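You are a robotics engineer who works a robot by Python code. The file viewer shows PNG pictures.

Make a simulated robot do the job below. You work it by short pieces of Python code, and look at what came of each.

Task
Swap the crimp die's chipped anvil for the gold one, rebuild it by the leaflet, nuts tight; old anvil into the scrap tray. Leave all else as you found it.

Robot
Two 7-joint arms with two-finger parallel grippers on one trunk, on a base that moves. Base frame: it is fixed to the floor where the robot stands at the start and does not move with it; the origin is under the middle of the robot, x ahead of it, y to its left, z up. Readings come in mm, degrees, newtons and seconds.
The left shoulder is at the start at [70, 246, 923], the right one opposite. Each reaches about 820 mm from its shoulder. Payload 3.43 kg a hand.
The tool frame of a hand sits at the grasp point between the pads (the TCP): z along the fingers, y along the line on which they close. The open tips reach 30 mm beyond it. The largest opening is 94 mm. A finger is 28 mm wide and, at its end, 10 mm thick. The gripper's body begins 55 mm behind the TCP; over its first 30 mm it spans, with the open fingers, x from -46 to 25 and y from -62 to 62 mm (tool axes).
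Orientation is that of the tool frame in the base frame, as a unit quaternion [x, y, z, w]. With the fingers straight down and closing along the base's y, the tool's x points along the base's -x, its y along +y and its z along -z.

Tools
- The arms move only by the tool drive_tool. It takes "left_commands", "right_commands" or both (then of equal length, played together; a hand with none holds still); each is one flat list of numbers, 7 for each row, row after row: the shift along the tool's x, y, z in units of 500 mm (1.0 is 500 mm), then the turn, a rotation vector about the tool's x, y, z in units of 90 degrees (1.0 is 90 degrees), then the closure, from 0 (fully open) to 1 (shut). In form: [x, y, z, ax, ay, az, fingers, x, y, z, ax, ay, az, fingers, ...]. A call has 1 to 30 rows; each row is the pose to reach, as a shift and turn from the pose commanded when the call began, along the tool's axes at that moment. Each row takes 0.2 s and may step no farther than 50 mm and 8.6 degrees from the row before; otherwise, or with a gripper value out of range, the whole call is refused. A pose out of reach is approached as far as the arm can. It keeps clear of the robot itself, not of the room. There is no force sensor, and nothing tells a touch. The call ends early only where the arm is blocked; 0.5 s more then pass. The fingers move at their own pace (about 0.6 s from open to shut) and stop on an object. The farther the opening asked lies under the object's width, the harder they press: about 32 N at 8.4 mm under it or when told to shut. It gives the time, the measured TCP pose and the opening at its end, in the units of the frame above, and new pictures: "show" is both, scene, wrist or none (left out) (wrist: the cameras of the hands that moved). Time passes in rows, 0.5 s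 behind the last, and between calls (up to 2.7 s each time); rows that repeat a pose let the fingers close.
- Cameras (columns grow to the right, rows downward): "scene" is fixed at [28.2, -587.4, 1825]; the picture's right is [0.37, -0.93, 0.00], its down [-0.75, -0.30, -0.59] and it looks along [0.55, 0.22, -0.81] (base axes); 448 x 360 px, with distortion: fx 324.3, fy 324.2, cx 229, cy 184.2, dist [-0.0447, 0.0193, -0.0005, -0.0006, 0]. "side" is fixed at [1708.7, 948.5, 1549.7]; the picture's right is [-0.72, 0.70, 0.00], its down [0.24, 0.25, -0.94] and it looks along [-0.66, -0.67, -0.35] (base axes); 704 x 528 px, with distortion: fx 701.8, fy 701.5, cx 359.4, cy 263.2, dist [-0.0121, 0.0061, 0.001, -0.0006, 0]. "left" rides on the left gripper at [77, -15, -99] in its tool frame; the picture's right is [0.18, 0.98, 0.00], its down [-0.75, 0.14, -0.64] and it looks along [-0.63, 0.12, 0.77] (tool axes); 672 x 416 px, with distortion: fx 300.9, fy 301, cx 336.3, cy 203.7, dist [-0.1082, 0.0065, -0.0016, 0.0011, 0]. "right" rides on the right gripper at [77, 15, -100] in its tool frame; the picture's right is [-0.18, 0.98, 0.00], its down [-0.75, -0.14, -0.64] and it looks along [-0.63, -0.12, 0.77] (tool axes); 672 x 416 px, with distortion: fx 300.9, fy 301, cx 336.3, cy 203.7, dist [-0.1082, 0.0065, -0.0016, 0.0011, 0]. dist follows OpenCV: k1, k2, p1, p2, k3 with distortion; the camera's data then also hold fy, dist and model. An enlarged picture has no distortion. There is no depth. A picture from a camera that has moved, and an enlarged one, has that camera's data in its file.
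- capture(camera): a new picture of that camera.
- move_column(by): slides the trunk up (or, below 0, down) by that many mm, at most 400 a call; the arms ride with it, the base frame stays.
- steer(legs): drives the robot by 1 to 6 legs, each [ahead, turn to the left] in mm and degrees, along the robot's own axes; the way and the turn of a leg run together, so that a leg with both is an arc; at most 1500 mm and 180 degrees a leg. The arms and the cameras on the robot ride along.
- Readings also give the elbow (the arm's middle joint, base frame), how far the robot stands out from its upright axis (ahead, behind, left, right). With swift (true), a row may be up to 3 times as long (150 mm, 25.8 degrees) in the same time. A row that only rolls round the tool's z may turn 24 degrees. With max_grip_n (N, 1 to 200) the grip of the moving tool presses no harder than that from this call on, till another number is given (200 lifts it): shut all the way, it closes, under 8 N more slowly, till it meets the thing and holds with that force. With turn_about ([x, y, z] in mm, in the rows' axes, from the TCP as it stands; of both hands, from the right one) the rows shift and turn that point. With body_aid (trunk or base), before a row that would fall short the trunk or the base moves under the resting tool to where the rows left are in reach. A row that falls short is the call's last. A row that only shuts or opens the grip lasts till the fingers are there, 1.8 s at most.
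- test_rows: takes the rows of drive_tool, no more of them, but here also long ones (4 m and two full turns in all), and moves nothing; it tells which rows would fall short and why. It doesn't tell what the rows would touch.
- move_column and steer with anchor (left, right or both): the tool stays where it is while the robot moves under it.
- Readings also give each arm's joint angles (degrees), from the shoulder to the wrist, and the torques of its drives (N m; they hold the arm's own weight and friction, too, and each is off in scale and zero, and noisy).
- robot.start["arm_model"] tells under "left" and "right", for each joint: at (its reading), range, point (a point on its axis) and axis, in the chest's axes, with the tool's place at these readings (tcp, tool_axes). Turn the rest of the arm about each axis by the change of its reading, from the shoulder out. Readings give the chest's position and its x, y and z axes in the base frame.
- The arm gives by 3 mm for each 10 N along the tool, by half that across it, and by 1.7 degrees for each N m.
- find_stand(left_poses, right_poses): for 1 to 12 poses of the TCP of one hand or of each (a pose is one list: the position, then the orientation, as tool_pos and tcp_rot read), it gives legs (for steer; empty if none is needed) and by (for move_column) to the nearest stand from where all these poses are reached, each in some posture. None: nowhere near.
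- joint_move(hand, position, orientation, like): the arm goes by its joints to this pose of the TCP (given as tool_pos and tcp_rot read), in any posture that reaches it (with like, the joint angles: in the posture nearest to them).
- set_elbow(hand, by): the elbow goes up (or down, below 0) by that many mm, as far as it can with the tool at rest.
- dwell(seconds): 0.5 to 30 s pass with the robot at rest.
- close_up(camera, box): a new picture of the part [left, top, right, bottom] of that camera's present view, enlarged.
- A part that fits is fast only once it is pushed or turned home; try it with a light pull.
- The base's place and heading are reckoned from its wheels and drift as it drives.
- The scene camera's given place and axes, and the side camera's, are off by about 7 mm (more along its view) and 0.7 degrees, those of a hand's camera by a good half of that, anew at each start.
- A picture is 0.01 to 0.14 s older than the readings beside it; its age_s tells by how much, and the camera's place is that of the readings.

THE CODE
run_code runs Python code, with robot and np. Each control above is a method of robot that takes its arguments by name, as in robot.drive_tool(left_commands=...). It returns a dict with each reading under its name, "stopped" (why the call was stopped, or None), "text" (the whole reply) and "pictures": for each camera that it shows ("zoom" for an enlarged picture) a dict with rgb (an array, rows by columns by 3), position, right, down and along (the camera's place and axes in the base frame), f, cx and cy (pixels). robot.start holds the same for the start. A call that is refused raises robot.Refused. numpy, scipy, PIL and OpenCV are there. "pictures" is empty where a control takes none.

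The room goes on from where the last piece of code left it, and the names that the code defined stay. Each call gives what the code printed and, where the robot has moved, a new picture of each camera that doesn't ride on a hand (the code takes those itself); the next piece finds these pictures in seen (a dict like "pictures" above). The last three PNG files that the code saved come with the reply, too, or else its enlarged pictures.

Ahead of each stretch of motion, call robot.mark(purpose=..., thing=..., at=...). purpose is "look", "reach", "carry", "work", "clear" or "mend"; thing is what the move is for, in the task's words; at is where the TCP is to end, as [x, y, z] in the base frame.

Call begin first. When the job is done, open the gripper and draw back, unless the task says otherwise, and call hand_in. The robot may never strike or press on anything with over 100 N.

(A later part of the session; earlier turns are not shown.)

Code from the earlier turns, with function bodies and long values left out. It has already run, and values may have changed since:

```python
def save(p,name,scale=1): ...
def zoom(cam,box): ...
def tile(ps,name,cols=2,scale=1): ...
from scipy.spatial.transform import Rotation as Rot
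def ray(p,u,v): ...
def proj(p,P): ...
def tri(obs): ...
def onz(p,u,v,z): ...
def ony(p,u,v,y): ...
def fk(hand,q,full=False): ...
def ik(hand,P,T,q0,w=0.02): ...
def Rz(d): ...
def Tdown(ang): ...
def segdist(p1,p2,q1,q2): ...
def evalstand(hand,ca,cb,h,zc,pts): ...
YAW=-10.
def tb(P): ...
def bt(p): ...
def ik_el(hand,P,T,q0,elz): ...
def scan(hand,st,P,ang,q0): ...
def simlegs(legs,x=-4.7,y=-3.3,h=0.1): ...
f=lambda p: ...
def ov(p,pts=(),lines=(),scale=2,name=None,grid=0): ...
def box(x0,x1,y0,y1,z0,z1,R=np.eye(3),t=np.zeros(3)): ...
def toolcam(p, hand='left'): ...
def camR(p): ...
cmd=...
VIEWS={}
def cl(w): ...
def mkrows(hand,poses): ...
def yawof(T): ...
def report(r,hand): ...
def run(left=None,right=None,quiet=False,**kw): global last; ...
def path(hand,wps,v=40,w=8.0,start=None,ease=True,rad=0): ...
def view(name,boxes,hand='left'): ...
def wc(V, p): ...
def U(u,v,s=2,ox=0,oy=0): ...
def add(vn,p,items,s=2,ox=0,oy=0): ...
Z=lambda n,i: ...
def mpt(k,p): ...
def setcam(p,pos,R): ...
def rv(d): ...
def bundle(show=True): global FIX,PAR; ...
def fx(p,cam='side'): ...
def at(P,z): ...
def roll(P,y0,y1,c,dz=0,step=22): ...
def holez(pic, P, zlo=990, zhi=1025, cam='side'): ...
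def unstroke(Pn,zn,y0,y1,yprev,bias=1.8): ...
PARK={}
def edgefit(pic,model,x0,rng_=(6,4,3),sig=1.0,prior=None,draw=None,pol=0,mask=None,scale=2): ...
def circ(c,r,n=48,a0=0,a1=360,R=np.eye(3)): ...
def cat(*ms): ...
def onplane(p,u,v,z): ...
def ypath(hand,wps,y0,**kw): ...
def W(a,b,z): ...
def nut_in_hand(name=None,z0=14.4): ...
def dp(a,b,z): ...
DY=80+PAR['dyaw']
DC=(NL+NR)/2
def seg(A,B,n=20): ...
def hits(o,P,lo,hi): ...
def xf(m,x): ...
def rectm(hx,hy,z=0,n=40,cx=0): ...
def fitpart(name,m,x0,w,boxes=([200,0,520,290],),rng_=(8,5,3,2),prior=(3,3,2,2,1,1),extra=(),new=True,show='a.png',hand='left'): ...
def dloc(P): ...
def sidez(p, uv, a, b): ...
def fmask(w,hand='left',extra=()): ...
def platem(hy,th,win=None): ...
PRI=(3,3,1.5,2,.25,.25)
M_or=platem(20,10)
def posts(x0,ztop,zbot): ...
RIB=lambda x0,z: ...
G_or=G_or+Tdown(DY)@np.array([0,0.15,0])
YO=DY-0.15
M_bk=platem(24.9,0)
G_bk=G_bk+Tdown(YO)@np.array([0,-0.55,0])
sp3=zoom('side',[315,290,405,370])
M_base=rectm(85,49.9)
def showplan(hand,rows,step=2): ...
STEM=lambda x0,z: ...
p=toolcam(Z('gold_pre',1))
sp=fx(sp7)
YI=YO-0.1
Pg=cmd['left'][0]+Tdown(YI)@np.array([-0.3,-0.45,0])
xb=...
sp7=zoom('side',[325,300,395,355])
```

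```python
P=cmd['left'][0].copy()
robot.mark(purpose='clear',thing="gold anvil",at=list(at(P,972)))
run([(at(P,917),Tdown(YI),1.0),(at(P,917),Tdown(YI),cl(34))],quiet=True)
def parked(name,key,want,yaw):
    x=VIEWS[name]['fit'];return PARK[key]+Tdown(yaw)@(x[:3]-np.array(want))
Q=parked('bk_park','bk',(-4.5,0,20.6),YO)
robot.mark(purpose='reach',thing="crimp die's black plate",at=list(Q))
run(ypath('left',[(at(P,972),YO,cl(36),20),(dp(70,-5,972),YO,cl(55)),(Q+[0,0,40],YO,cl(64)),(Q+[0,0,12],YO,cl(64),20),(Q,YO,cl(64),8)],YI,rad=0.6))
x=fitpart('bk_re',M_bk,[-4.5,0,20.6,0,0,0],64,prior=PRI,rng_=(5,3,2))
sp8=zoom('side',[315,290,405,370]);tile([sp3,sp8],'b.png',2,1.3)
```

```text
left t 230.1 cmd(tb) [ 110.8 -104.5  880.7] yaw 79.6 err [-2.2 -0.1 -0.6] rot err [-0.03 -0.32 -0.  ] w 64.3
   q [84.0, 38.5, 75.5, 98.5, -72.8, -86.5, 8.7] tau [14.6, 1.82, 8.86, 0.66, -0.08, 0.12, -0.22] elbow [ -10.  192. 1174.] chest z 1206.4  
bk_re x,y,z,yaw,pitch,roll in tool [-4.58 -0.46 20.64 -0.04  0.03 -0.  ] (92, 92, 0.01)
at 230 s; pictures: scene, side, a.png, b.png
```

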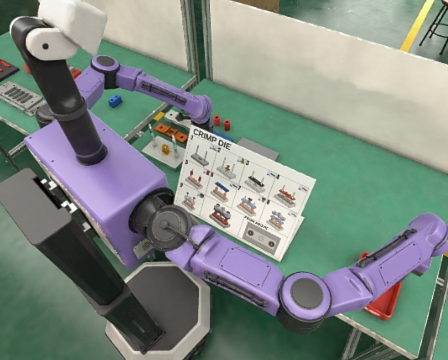

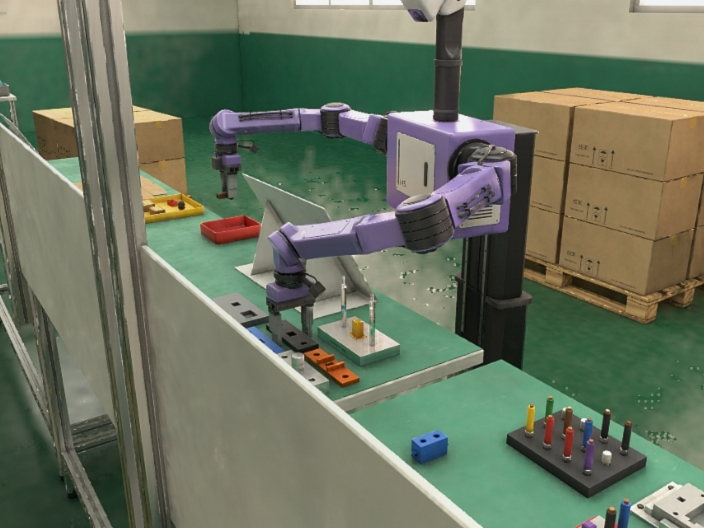

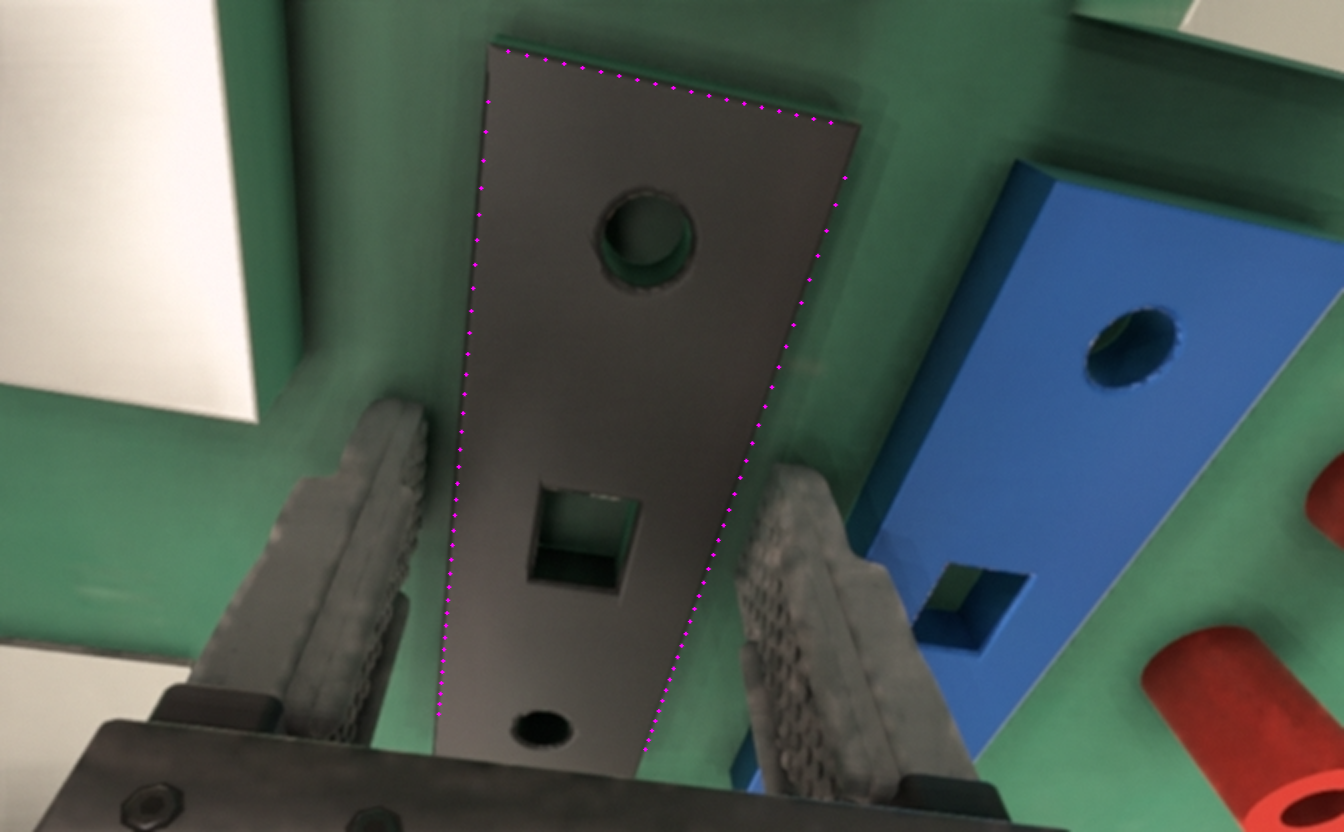

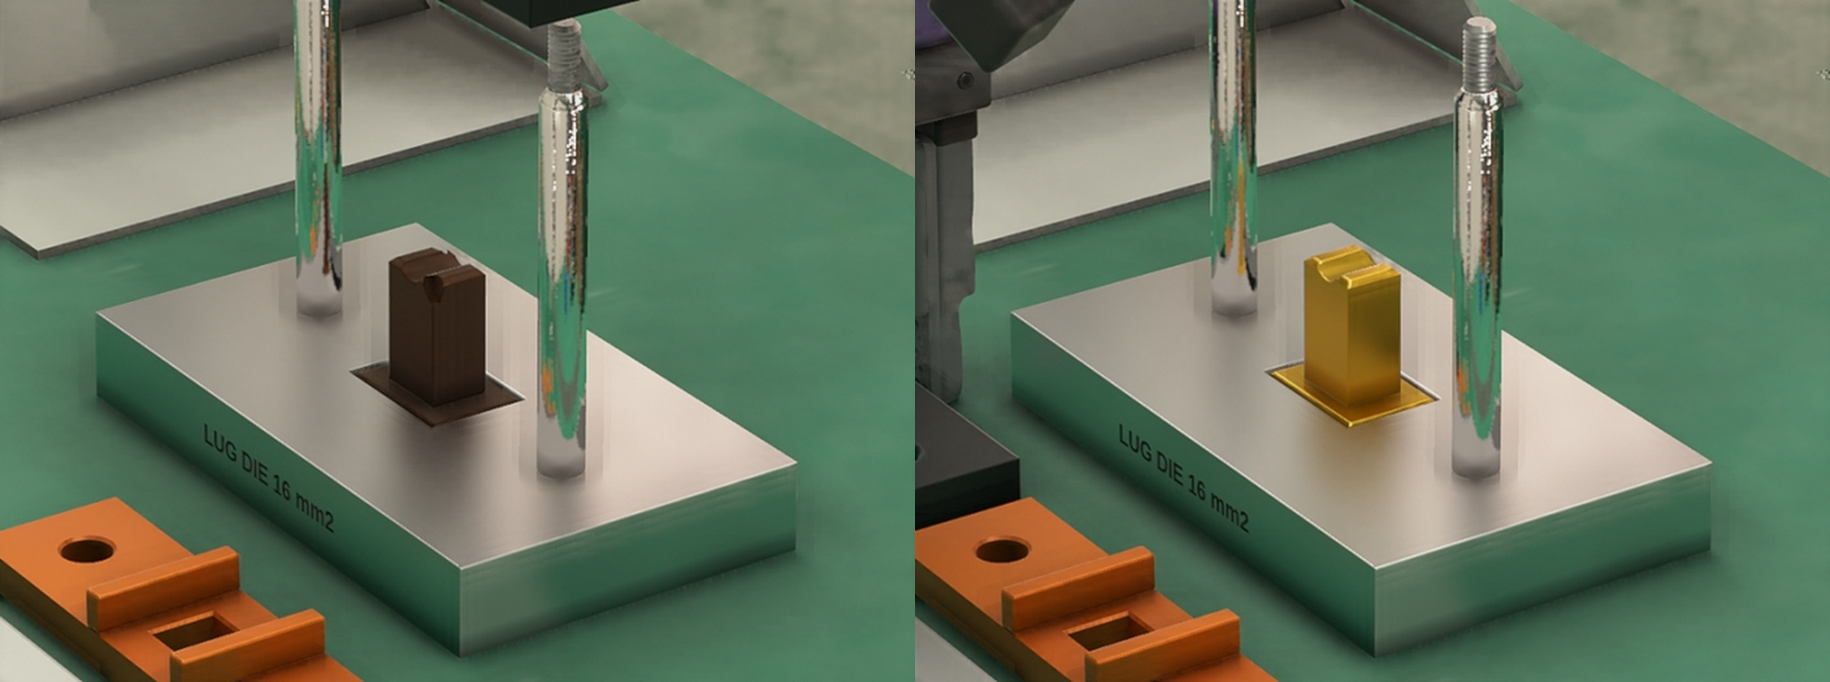

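```python
def onto_studs(name,key,M,x,th,w,yaw,extra=(),rng_=(3,2,2),via=None,lift=40):
    """carry the held plate to 4 mm over the studs; measure plate and base in the tool"""
    P=cmd['left'][0].copy();zt=991.7+4+x[2]+th
    G=dp(0,-x[0]-0.3,zt)
    a_,b_,_=tb(P)
    wps=[(P+[0,0,12],yaw,1,8),(P+[0,0,lift],yaw,1,25),(dp(68,-x[0]+0.35*(b_+x[0]),zt+8),yaw,1),(G+[0,0,7],yaw,1,28),(G,yaw,1,6)]
    run(ypath('left',wps,yaw,rad=0.55))
    xp=fitpart(name,M,x,w,prior=PRI,rng_=rng_,extra=extra,show=None)
    xb=fitpart(name,M_base,[x[0],0,zt-873.2,0,0,0],w,prior=(3,3,1.5,1,.15,.15),new=False,rng_=(6,3,2),extra=[((xp[0]-76.5,-26.5,xp[2]-1),(xp[0]+76.5,26.5,xp[2]+th+1))])
    print('offset base-plate',(xb-xp)[[0,1,3]].round(2));return xp,xb
Q=cmd['left'][0]+Tdown(YO)@np.array([0,-0.4,0])
run([(Q,Tdown(YO),1.0)],quiet=True)
x=fitpart('bk_re2',M_bk,[x[0],0,x[2],0,0,0],50,prior=PRI,rng_=(3,2,2),show=None)
robot.mark(purpose='carry',thing="crimp die's black plate",at=list(G_bk))
xp,xb=onto_studs('bk_pre','bk',M_bk,x,12,50,YO)
save(zoom('side',[315,250,405,320]),'b.png',1.6)
```

```text
bk_re2 x,y,z,yaw,pitch,roll in tool [-4.56  0.06 20.35 -0.46 -0.   -0.04] (74, 69, 0.26)
left t 233.9 cmd(tb) [   7.3    4.2 1028.1] yaw 79.6 err [-1.8  0.5  0.4] rot err [ 0.16 -0.01 -0.  ] w 49.8
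   q [103.8, 70.6, 77.8, 135.1, -52.6, -106.1, 19.1] tau [10.29, 0.25, 9.26, -1.07, -0.12, 0.22, -0.2] elbow [-108.  321. 1235.] chest z 1208.3  
bk_pre x,y,z,yaw,pitch,roll in tool [-3.84 -0.05 19.34 -0.03 -0.02 -0.04] (67, 66, 0.01)
bk_pre x,y,z,yaw,pitch,roll in tool [ -4.56   0.05 156.53   0.1   -0.01   0.  ] (32, 32, 0.02)
offset base-plate [-0.73  0.1   0.13]
at 234 s; pictures: scene, side, a.png, b.png
```

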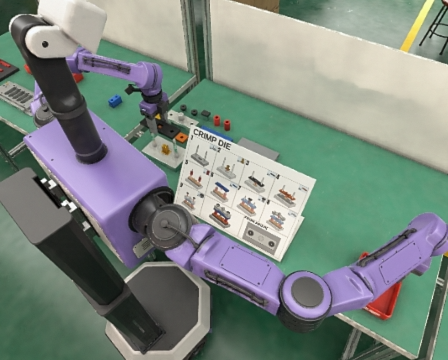

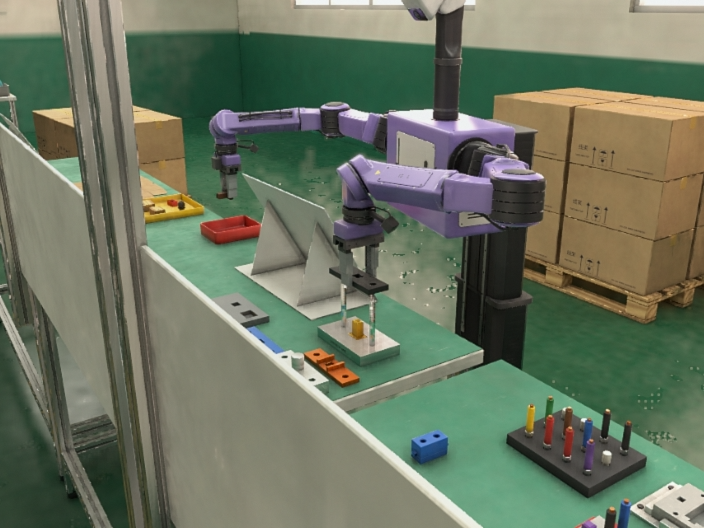

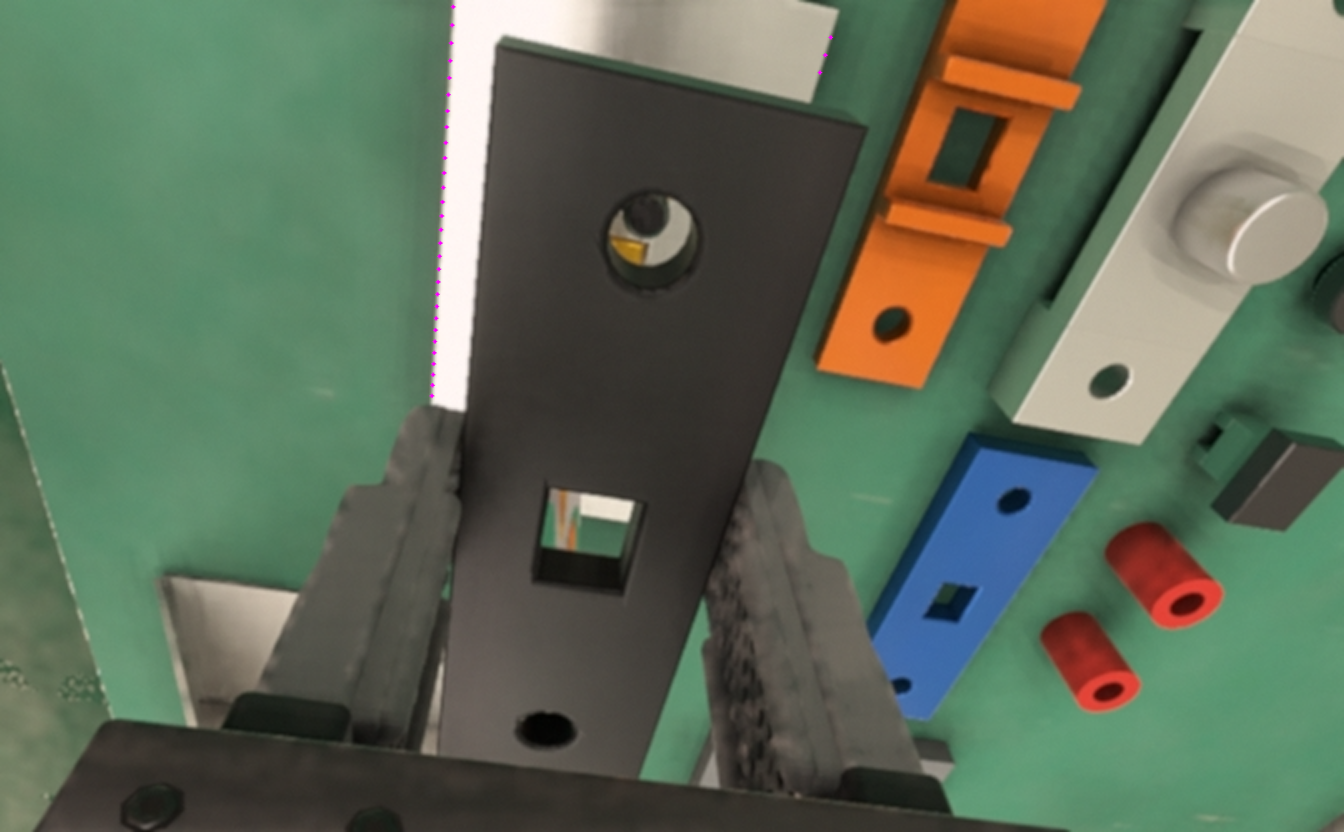

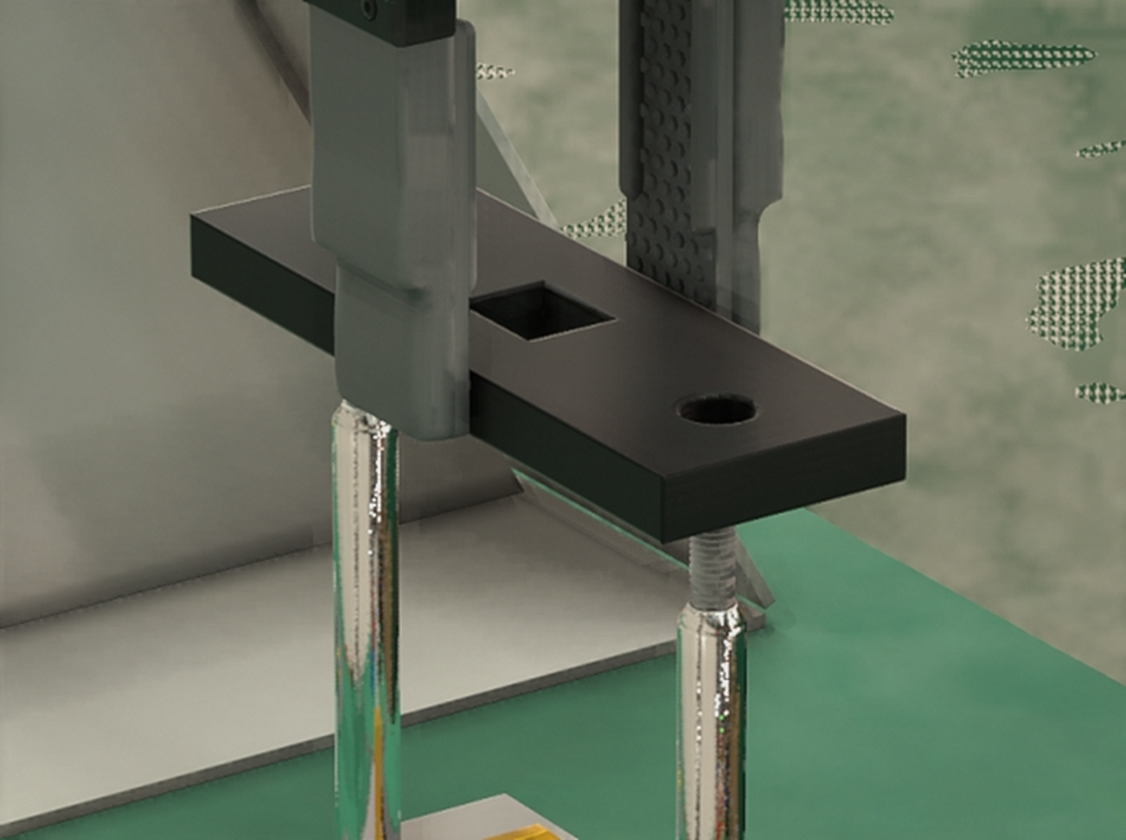

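```python
def holeview(name,xp,zs,show='a.png'):
    u0=proj(toolcam(VIEWS[name]['full']),[xp[0]+55,0,xp[2]])[0]
    z=zoom('left',[int(u0[0]-56),max(0,int(u0[1]-40)),int(u0[0]+56),max(0,int(u0[1]-40))+72]);VIEWS[name]['hole']=z;p=toolcam(z);dr=[]
    h,q=edgefit(p,lambda x:circ([x[0],x[1],xp[2]],x[2]),[xp[0]+55,xp[1],7],rng_=(10,5,3),draw=dr)
    s,q2=edgefit(p,lambda x:circ([x[0],x[1],zs],x[2],32,100,260),[xp[0]+55,xp[1],4],rng_=(14,6,3),prior=[5,5,.05],draw=dr)
    print('hole',h,q,'stud',s,q2,'offset',(s-h)[:2])
    if show: tile(dr,show,2,0.7)
    return (s-h)[:2]
d=holeview('bk_pre',xp,38.2)
```

```text
hole [51.34 -0.13  6.35] (46, 43, 0.4) stud [50.31  0.    3.9 ] (30, 30, 0.21) offset [-1.03  0.13]
at 234 s; pictures: a.png
```

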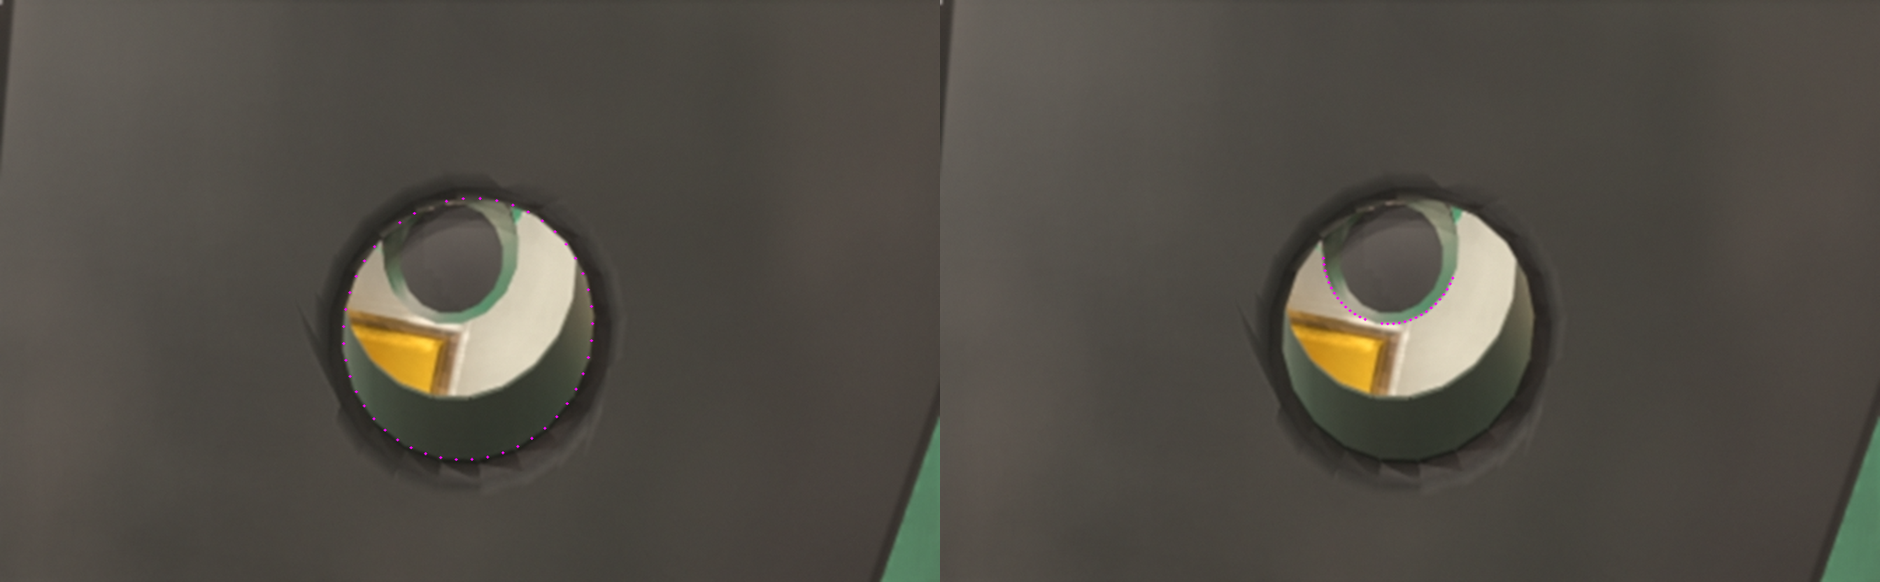

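```python
def lower(P,yaw,z1,v,tol=3.5,c=1.0):
    z0=cmd['left'][0][2];n=max(1,int(np.ceil((z0-z1)/v)))
    r=run([(at(P,z0+(z1-z0)*k/n),Tdown(yaw),c) for k in range(1,n+1)],quiet=True)
    e=r['left_tool_pos'][2]-z1;print('z',round(z1,1),'lag %.1f'%e,'xy err',(Rz(-YAW)@(np.array(r['left_tool_pos'])-at(P,z1))+[1.7,-1.1,0])[:2].round(1),'rot',np.degrees(Rot.from_matrix(Rot.from_quat(r['left_tcp_rot']).as_matrix()@Tdown(yaw).T).as_rotvec()).round(2),r['left_joint torques'])
    if e>tol: raise RuntimeError('held up')
    return r
Pg=cmd['left'][0]+Tdown(YO)@np.array([-0.7,0.1,0]);YP=YO-0.1;off=32.0
lower(Pg,YP,966+off,6)
lower(Pg,YP,900+off,10)
x=fitpart('bk_mid',M_bk,xp,50,prior=PRI,rng_=(3,2,2),extra=posts(-4,-60,20),show=None)
lower(Pg,YP,873.2+off-1.5,7,tol=5)
x=fitpart('bk_seat',M_bk,xp,50,prior=PRI,rng_=(3,2,2),extra=posts(-4,-87,20),show=None)
save(zoom('side',[315,290,405,370]),'b.png',1.6)
```

```text
z 998.0 lag -0.4 xy err [0.2 0.1] rot [ 0.16 -0.01  0.1 ] [10.22, 0.05, 9.43, -0.68, -0.09, 0.2, -0.23]
z 932.0 lag -0.2 xy err [0.1 0.6] rot [ 0.16 -0.01  0.1 ] [11.05, 1.62, 9.39, 0.99, -0.4, 0.05, -0.22]
bk_mid x,y,z,yaw,pitch,roll in tool [-3.87 -0.14 19.35  0.03 -0.1  -0.03] (60, 58, 0.04)
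z 903.7 lag 0.5 xy err [0.  0.9] rot [ 0.07 -0.09  0.1 ] [11.0, 1.93, 9.35, 1.49, -0.21, -0.16, -0.05]
bk_seat x,y,z,yaw,pitch,roll in tool [-3.91 -0.2  19.22  0.08 -0.04 -0.02] (52, 51, 0.05)
at 239 s; pictures: scene, side, b.png
```

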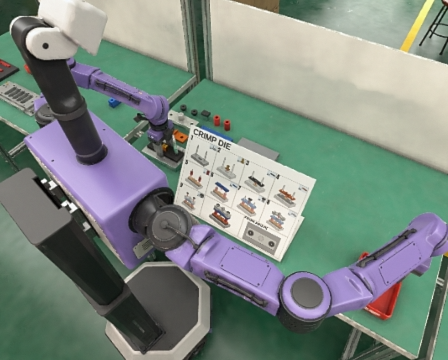

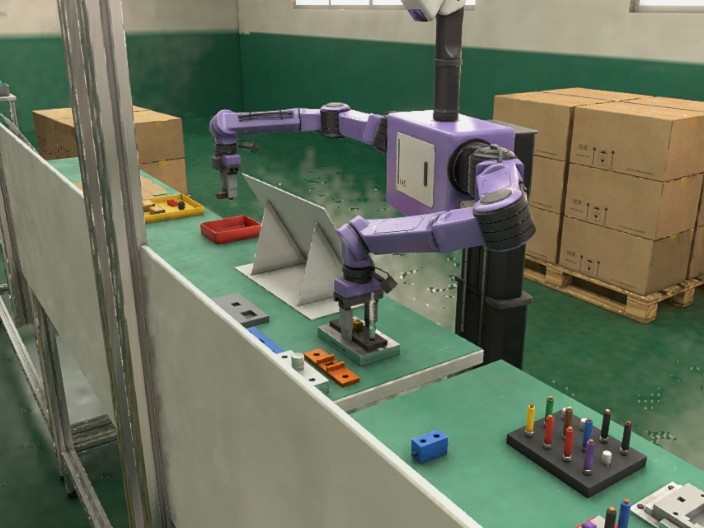

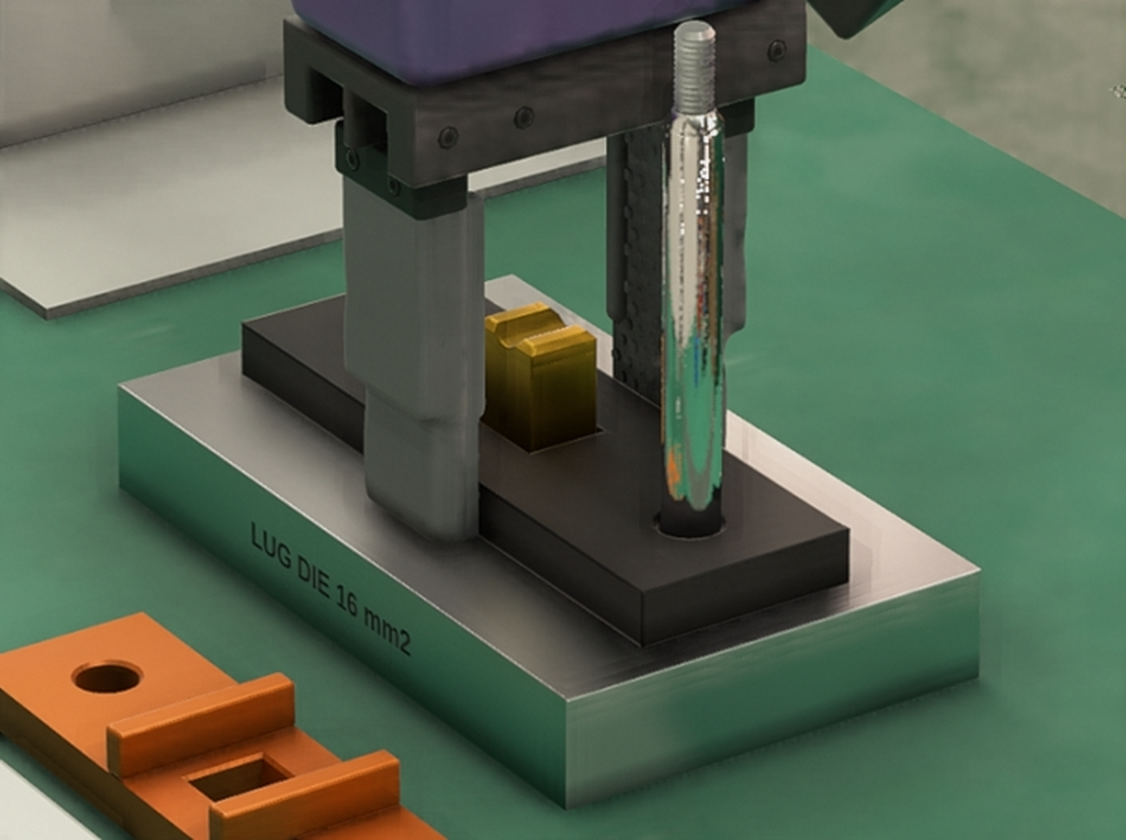

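```python
P=cmd['left'][0].copy()
robot.mark(purpose='clear',thing="crimp die's black plate",at=list(at(P,972)))
run([(P,Tdown(YP),cl(64))],quiet=True)
Q=parked('or_park','or',(-4.6,0,21.8),YO)
robot.mark(purpose='reach',thing="crimp die's orange plate",at=list(Q))
run(ypath('left',[(P+[0,0,12],YP,cl(64),12),(at(P,972),YO,cl(62),22),(dp(72,20,972),YO,cl(56)),(Q+[0,0,45],YO,cl(54)),(Q+[0,0,12],YO,cl(54),20),(Q,YO,cl(54),8)],YP,rad=0.6))
x=fitpart('or_re',M_or,[-4.6,0,21.8,0,0,0],54,prior=PRI,extra=RIB(-5,22),rng_=(5,3,2))
sp8=zoom('side',[315,290,405,370]);ov(fx(sp8),lines=box(-25,25,-75,75,873.2,885.2,Rz(DY-90),at(DC,0)),name='b.png');
```

```text
left t 242.5 cmd(tb) [111.7  61.2 881.1] yaw 79.6 err [-1.9  0.2  0.9] rot err [ 0.16 -0.01 -0.  ] w 54.1
   q [84.9, 66.0, 73.3, 108.8, -75.2, -83.7, -9.7] tau [10.78, 1.47, 8.41, 0.5, -0.11, 0.2, -0.1] elbow [ -89.  308. 1186.] chest z 1209.0  
or_re x,y,z,yaw,pitch,roll in tool [-3.73  1.   22.4  -0.05 -0.05  0.01] (81, 81, 0.02)
at 242 s; pictures: scene, side, a.png, b.png
```

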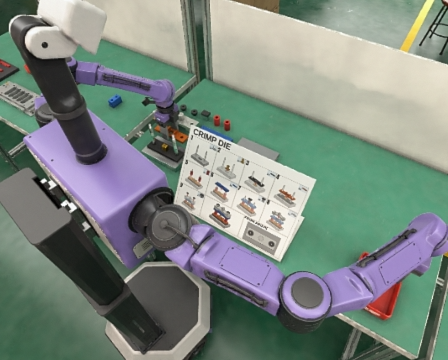

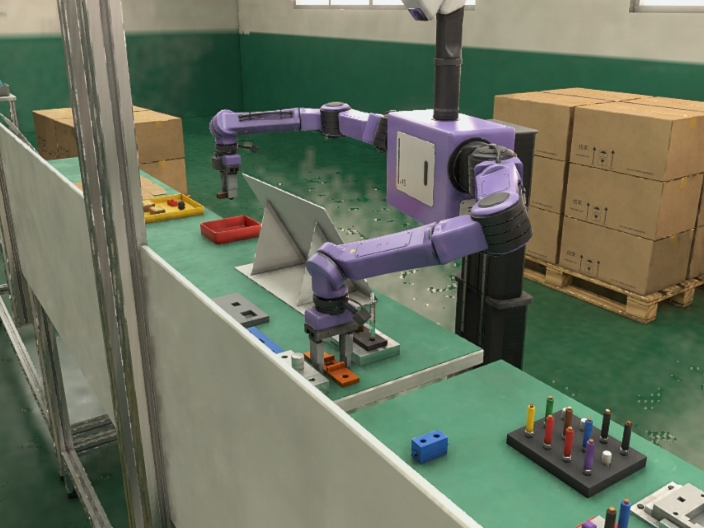

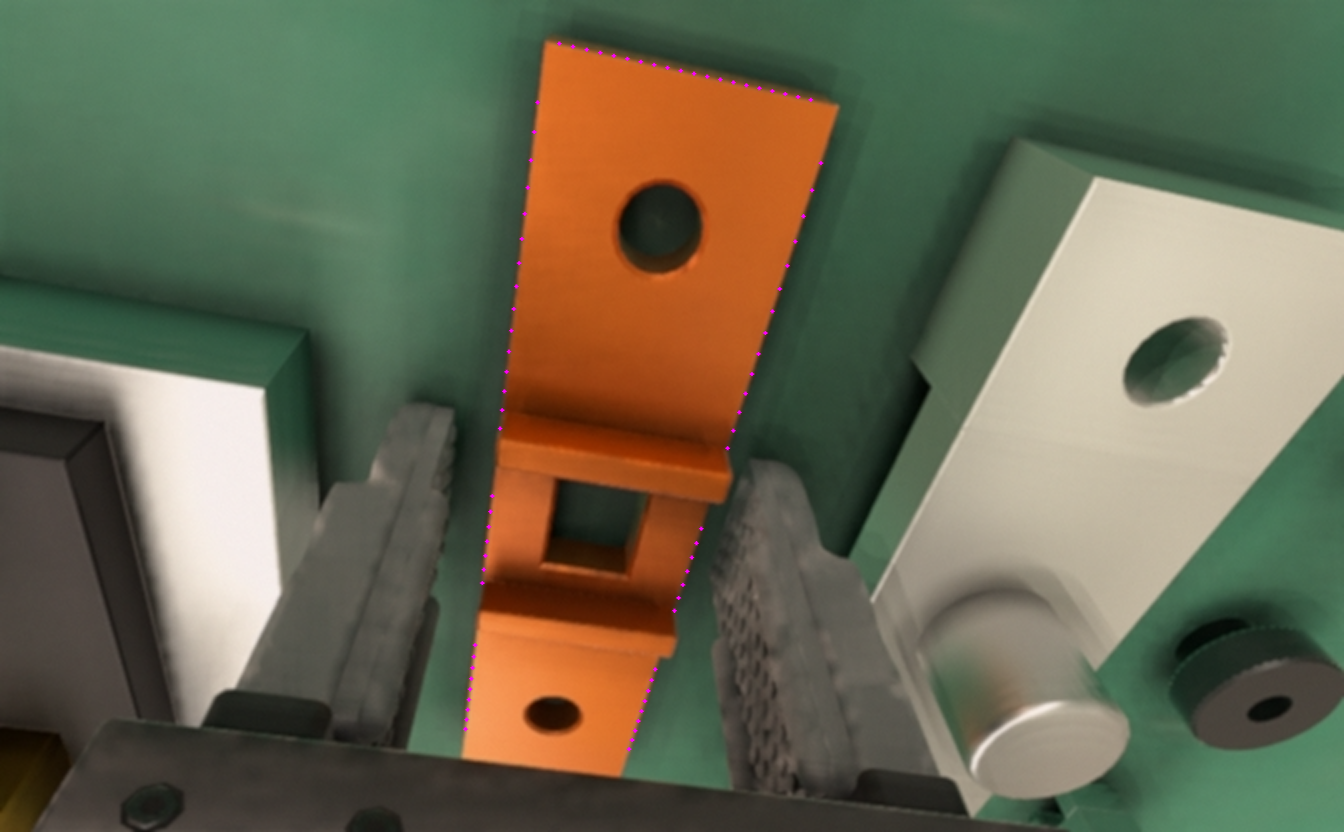

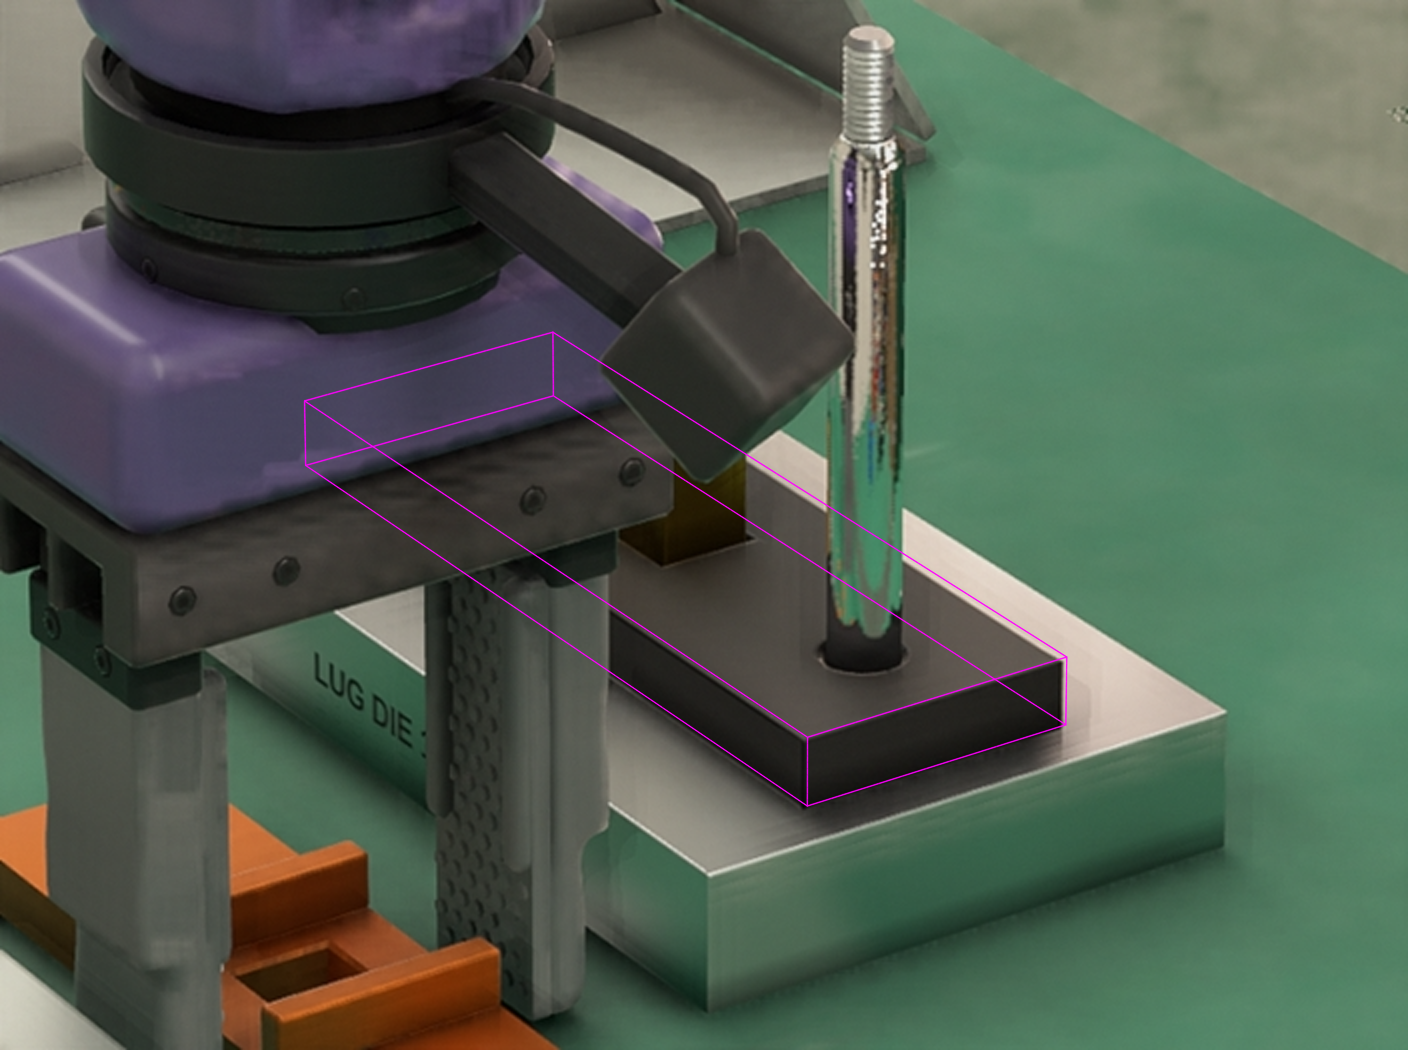

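```python
M_or=cat(platem(20,0),circ([55,0,0.8],6.4,24))
x=fitpart('or_re',M_or,[-2.6,1,22.4,0,0,0],54,prior=PRI,extra=RIB(-4,22),rng_=(4,3,2),new=False,show=None)
Q=cmd['left'][0]+Tdown(YO)@np.array([x[0]+4.4,x[1]*0.9,0.3])
run([(Q,Tdown(YO),cl(54)),(Q,Tdown(YO),1.0)],quiet=True)
x=fitpart('or_re2',M_or,[-4.2,0,22,0,0,0],40,prior=PRI,rng_=(6,3,2),extra=RIB(-4,22),show=None)
robot.mark(purpose='carry',thing="crimp die's orange plate",at=list(G_or))
xp,xb=onto_studs('or_pre','or',M_or,x,10,40,YP,extra=RIB(-4,22))
d=holeview('or_pre',xp,cmd['left'][0][2]-991.7+1.3,show='b.png')
```

```text
or_re x,y,z,yaw,pitch,roll in tool [-2.76  1.01 22.55 -0.04 -0.14 -0.02] (105, 105, 0.03)
or_re2 x,y,z,yaw,pitch,roll in tool [-3.8  -0.08 22.36 -0.11 -0.   -0.02] (88, 87, 0.23)
left t 246.5 cmd(tb) [   7.3    3.5 1028.1] yaw 79.5 err [-2.4  1.2  0.1] rot err [0.18 0.15 0.1 ] w 39.8
   q [102.2, 70.6, 78.9, 135.0, -53.2, -106.1, 19.0] tau [8.81, 0.43, 8.1, -0.63, -0.1, 0.18, -0.23] elbow [-105.  325. 1232.] chest z 1211.8  
or_pre x,y,z,yaw,pitch,roll in tool [-3.99  0.04 23.1  -0.1  -0.01 -0.03] (83, 81, 0.22)
or_pre x,y,z,yaw,pitch,roll in tool [ -3.8    0.46 155.68   0.1   -0.01   0.  ] (32, 32, 0.01)
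offset base-plate [0.19 0.42 0.2 ]
hole [51.1  -0.11  6.4 ] (46, 46, 0.25) stud [50.57  0.22  3.94] (32, 32, 0.23) offset [-0.53  0.33]
at 247 s; pictures: scene, side, a.png, b.png
```

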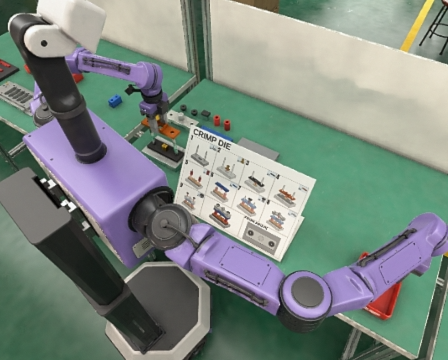

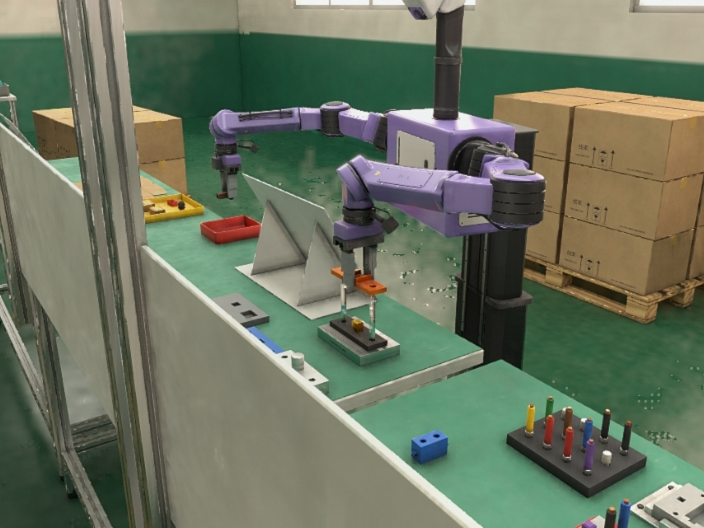

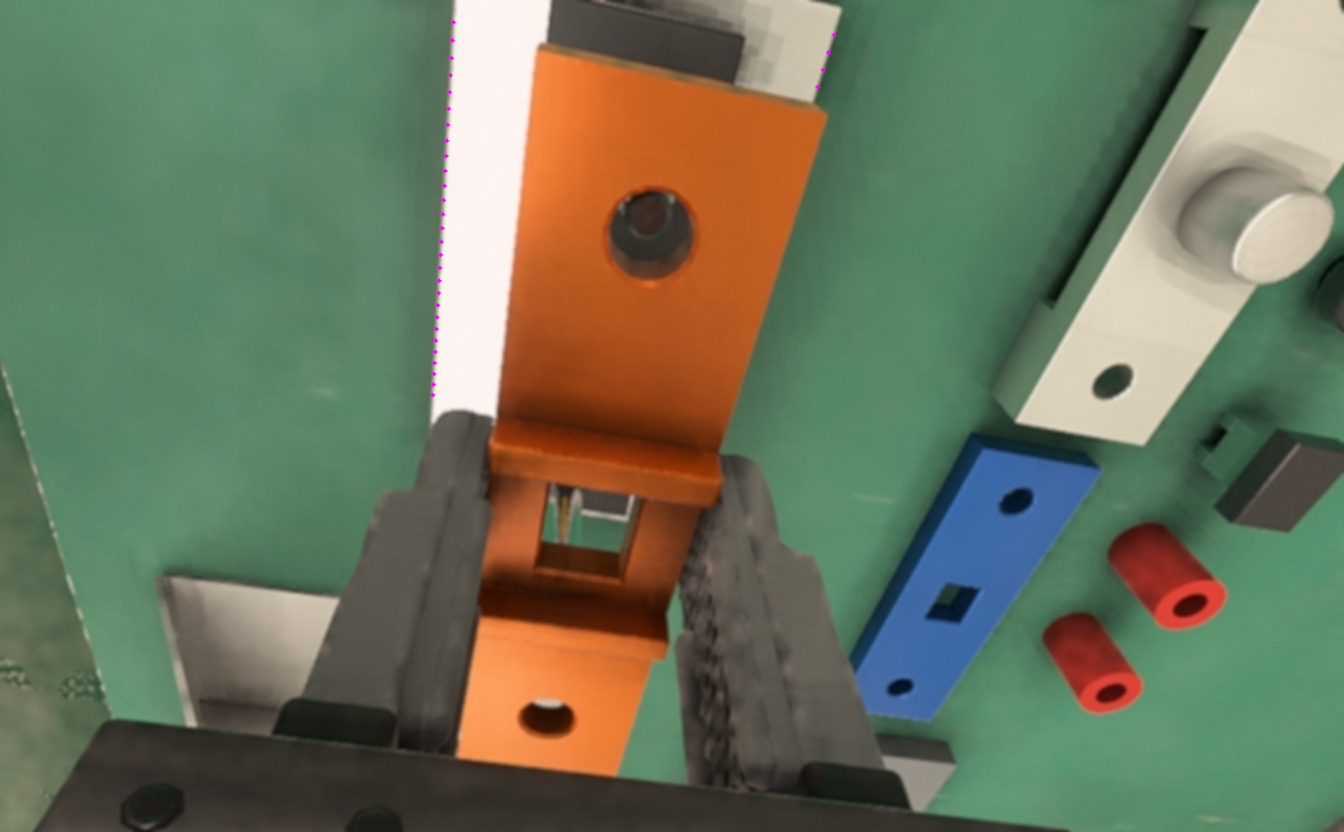

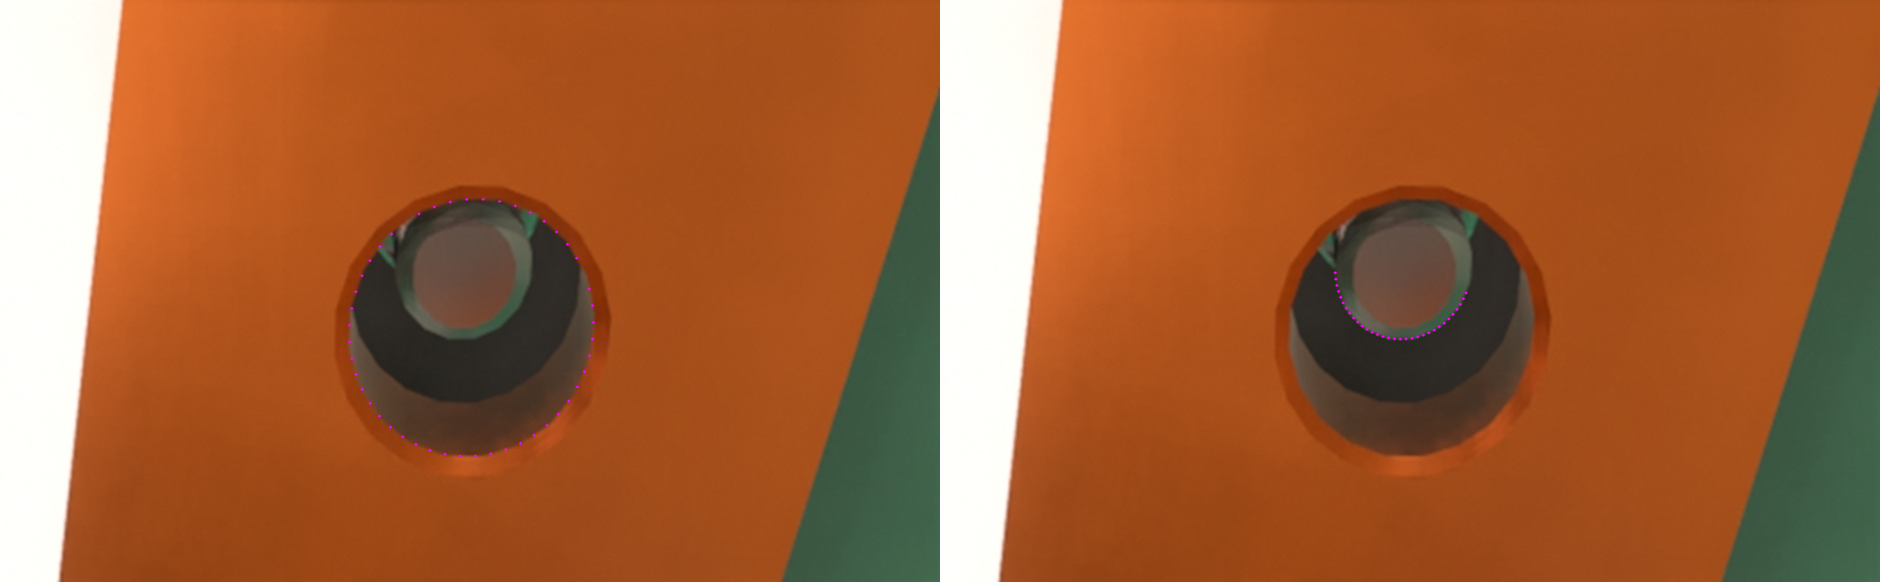

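```python
Pg=cmd['left'][0]+Tdown(YP)@np.array([-0.4,0.3,0]);YQ=YP-0.1;off=32.7
lower(Pg,YQ,966+off,6)
lower(Pg,YQ,900+off,10)
lower(Pg,YQ,885.2+off-1.6,6,tol=5)
x=fitpart('or_seat',platem(20,0),xp,40,prior=PRI,rng_=(3,2,2),extra=posts(-4,-75,22)+RIB(-4,22),show=None)
sp8=zoom('side',[315,290,405,370]);ov(fx(sp8),lines=box(-20,20,-75,75,885.2,895.2,Rz(DY-90),at(DC,0)),name='b.png');
```

```text
z 998.7 lag -0.3 xy err [-0.4  1.5] rot [0.18 0.15 0.2 ] [8.65, -0.09, 7.98, -0.3, -0.12, 0.23, -0.21]
z 932.7 lag 0.1 xy err [-0.4 -0.3] rot [0.18 0.15 0.12] [9.12, 0.71, 7.94, 1.06, -0.18, 0.27, -0.14]
z 916.3 lag 1.7 xy err [-1.3 -0.5] rot [0.18 0.15 0.2 ] [8.12, 1.04, 6.92, 1.5, 0.0, 0.75, -0.24]
or_seat x,y,z,yaw,pitch,roll in tool [-3.93 -0.12 22.33 -0.07  0.01 -0.04] (47, 46, 0.05)
at 251 s; pictures: scene, side, b.png
```

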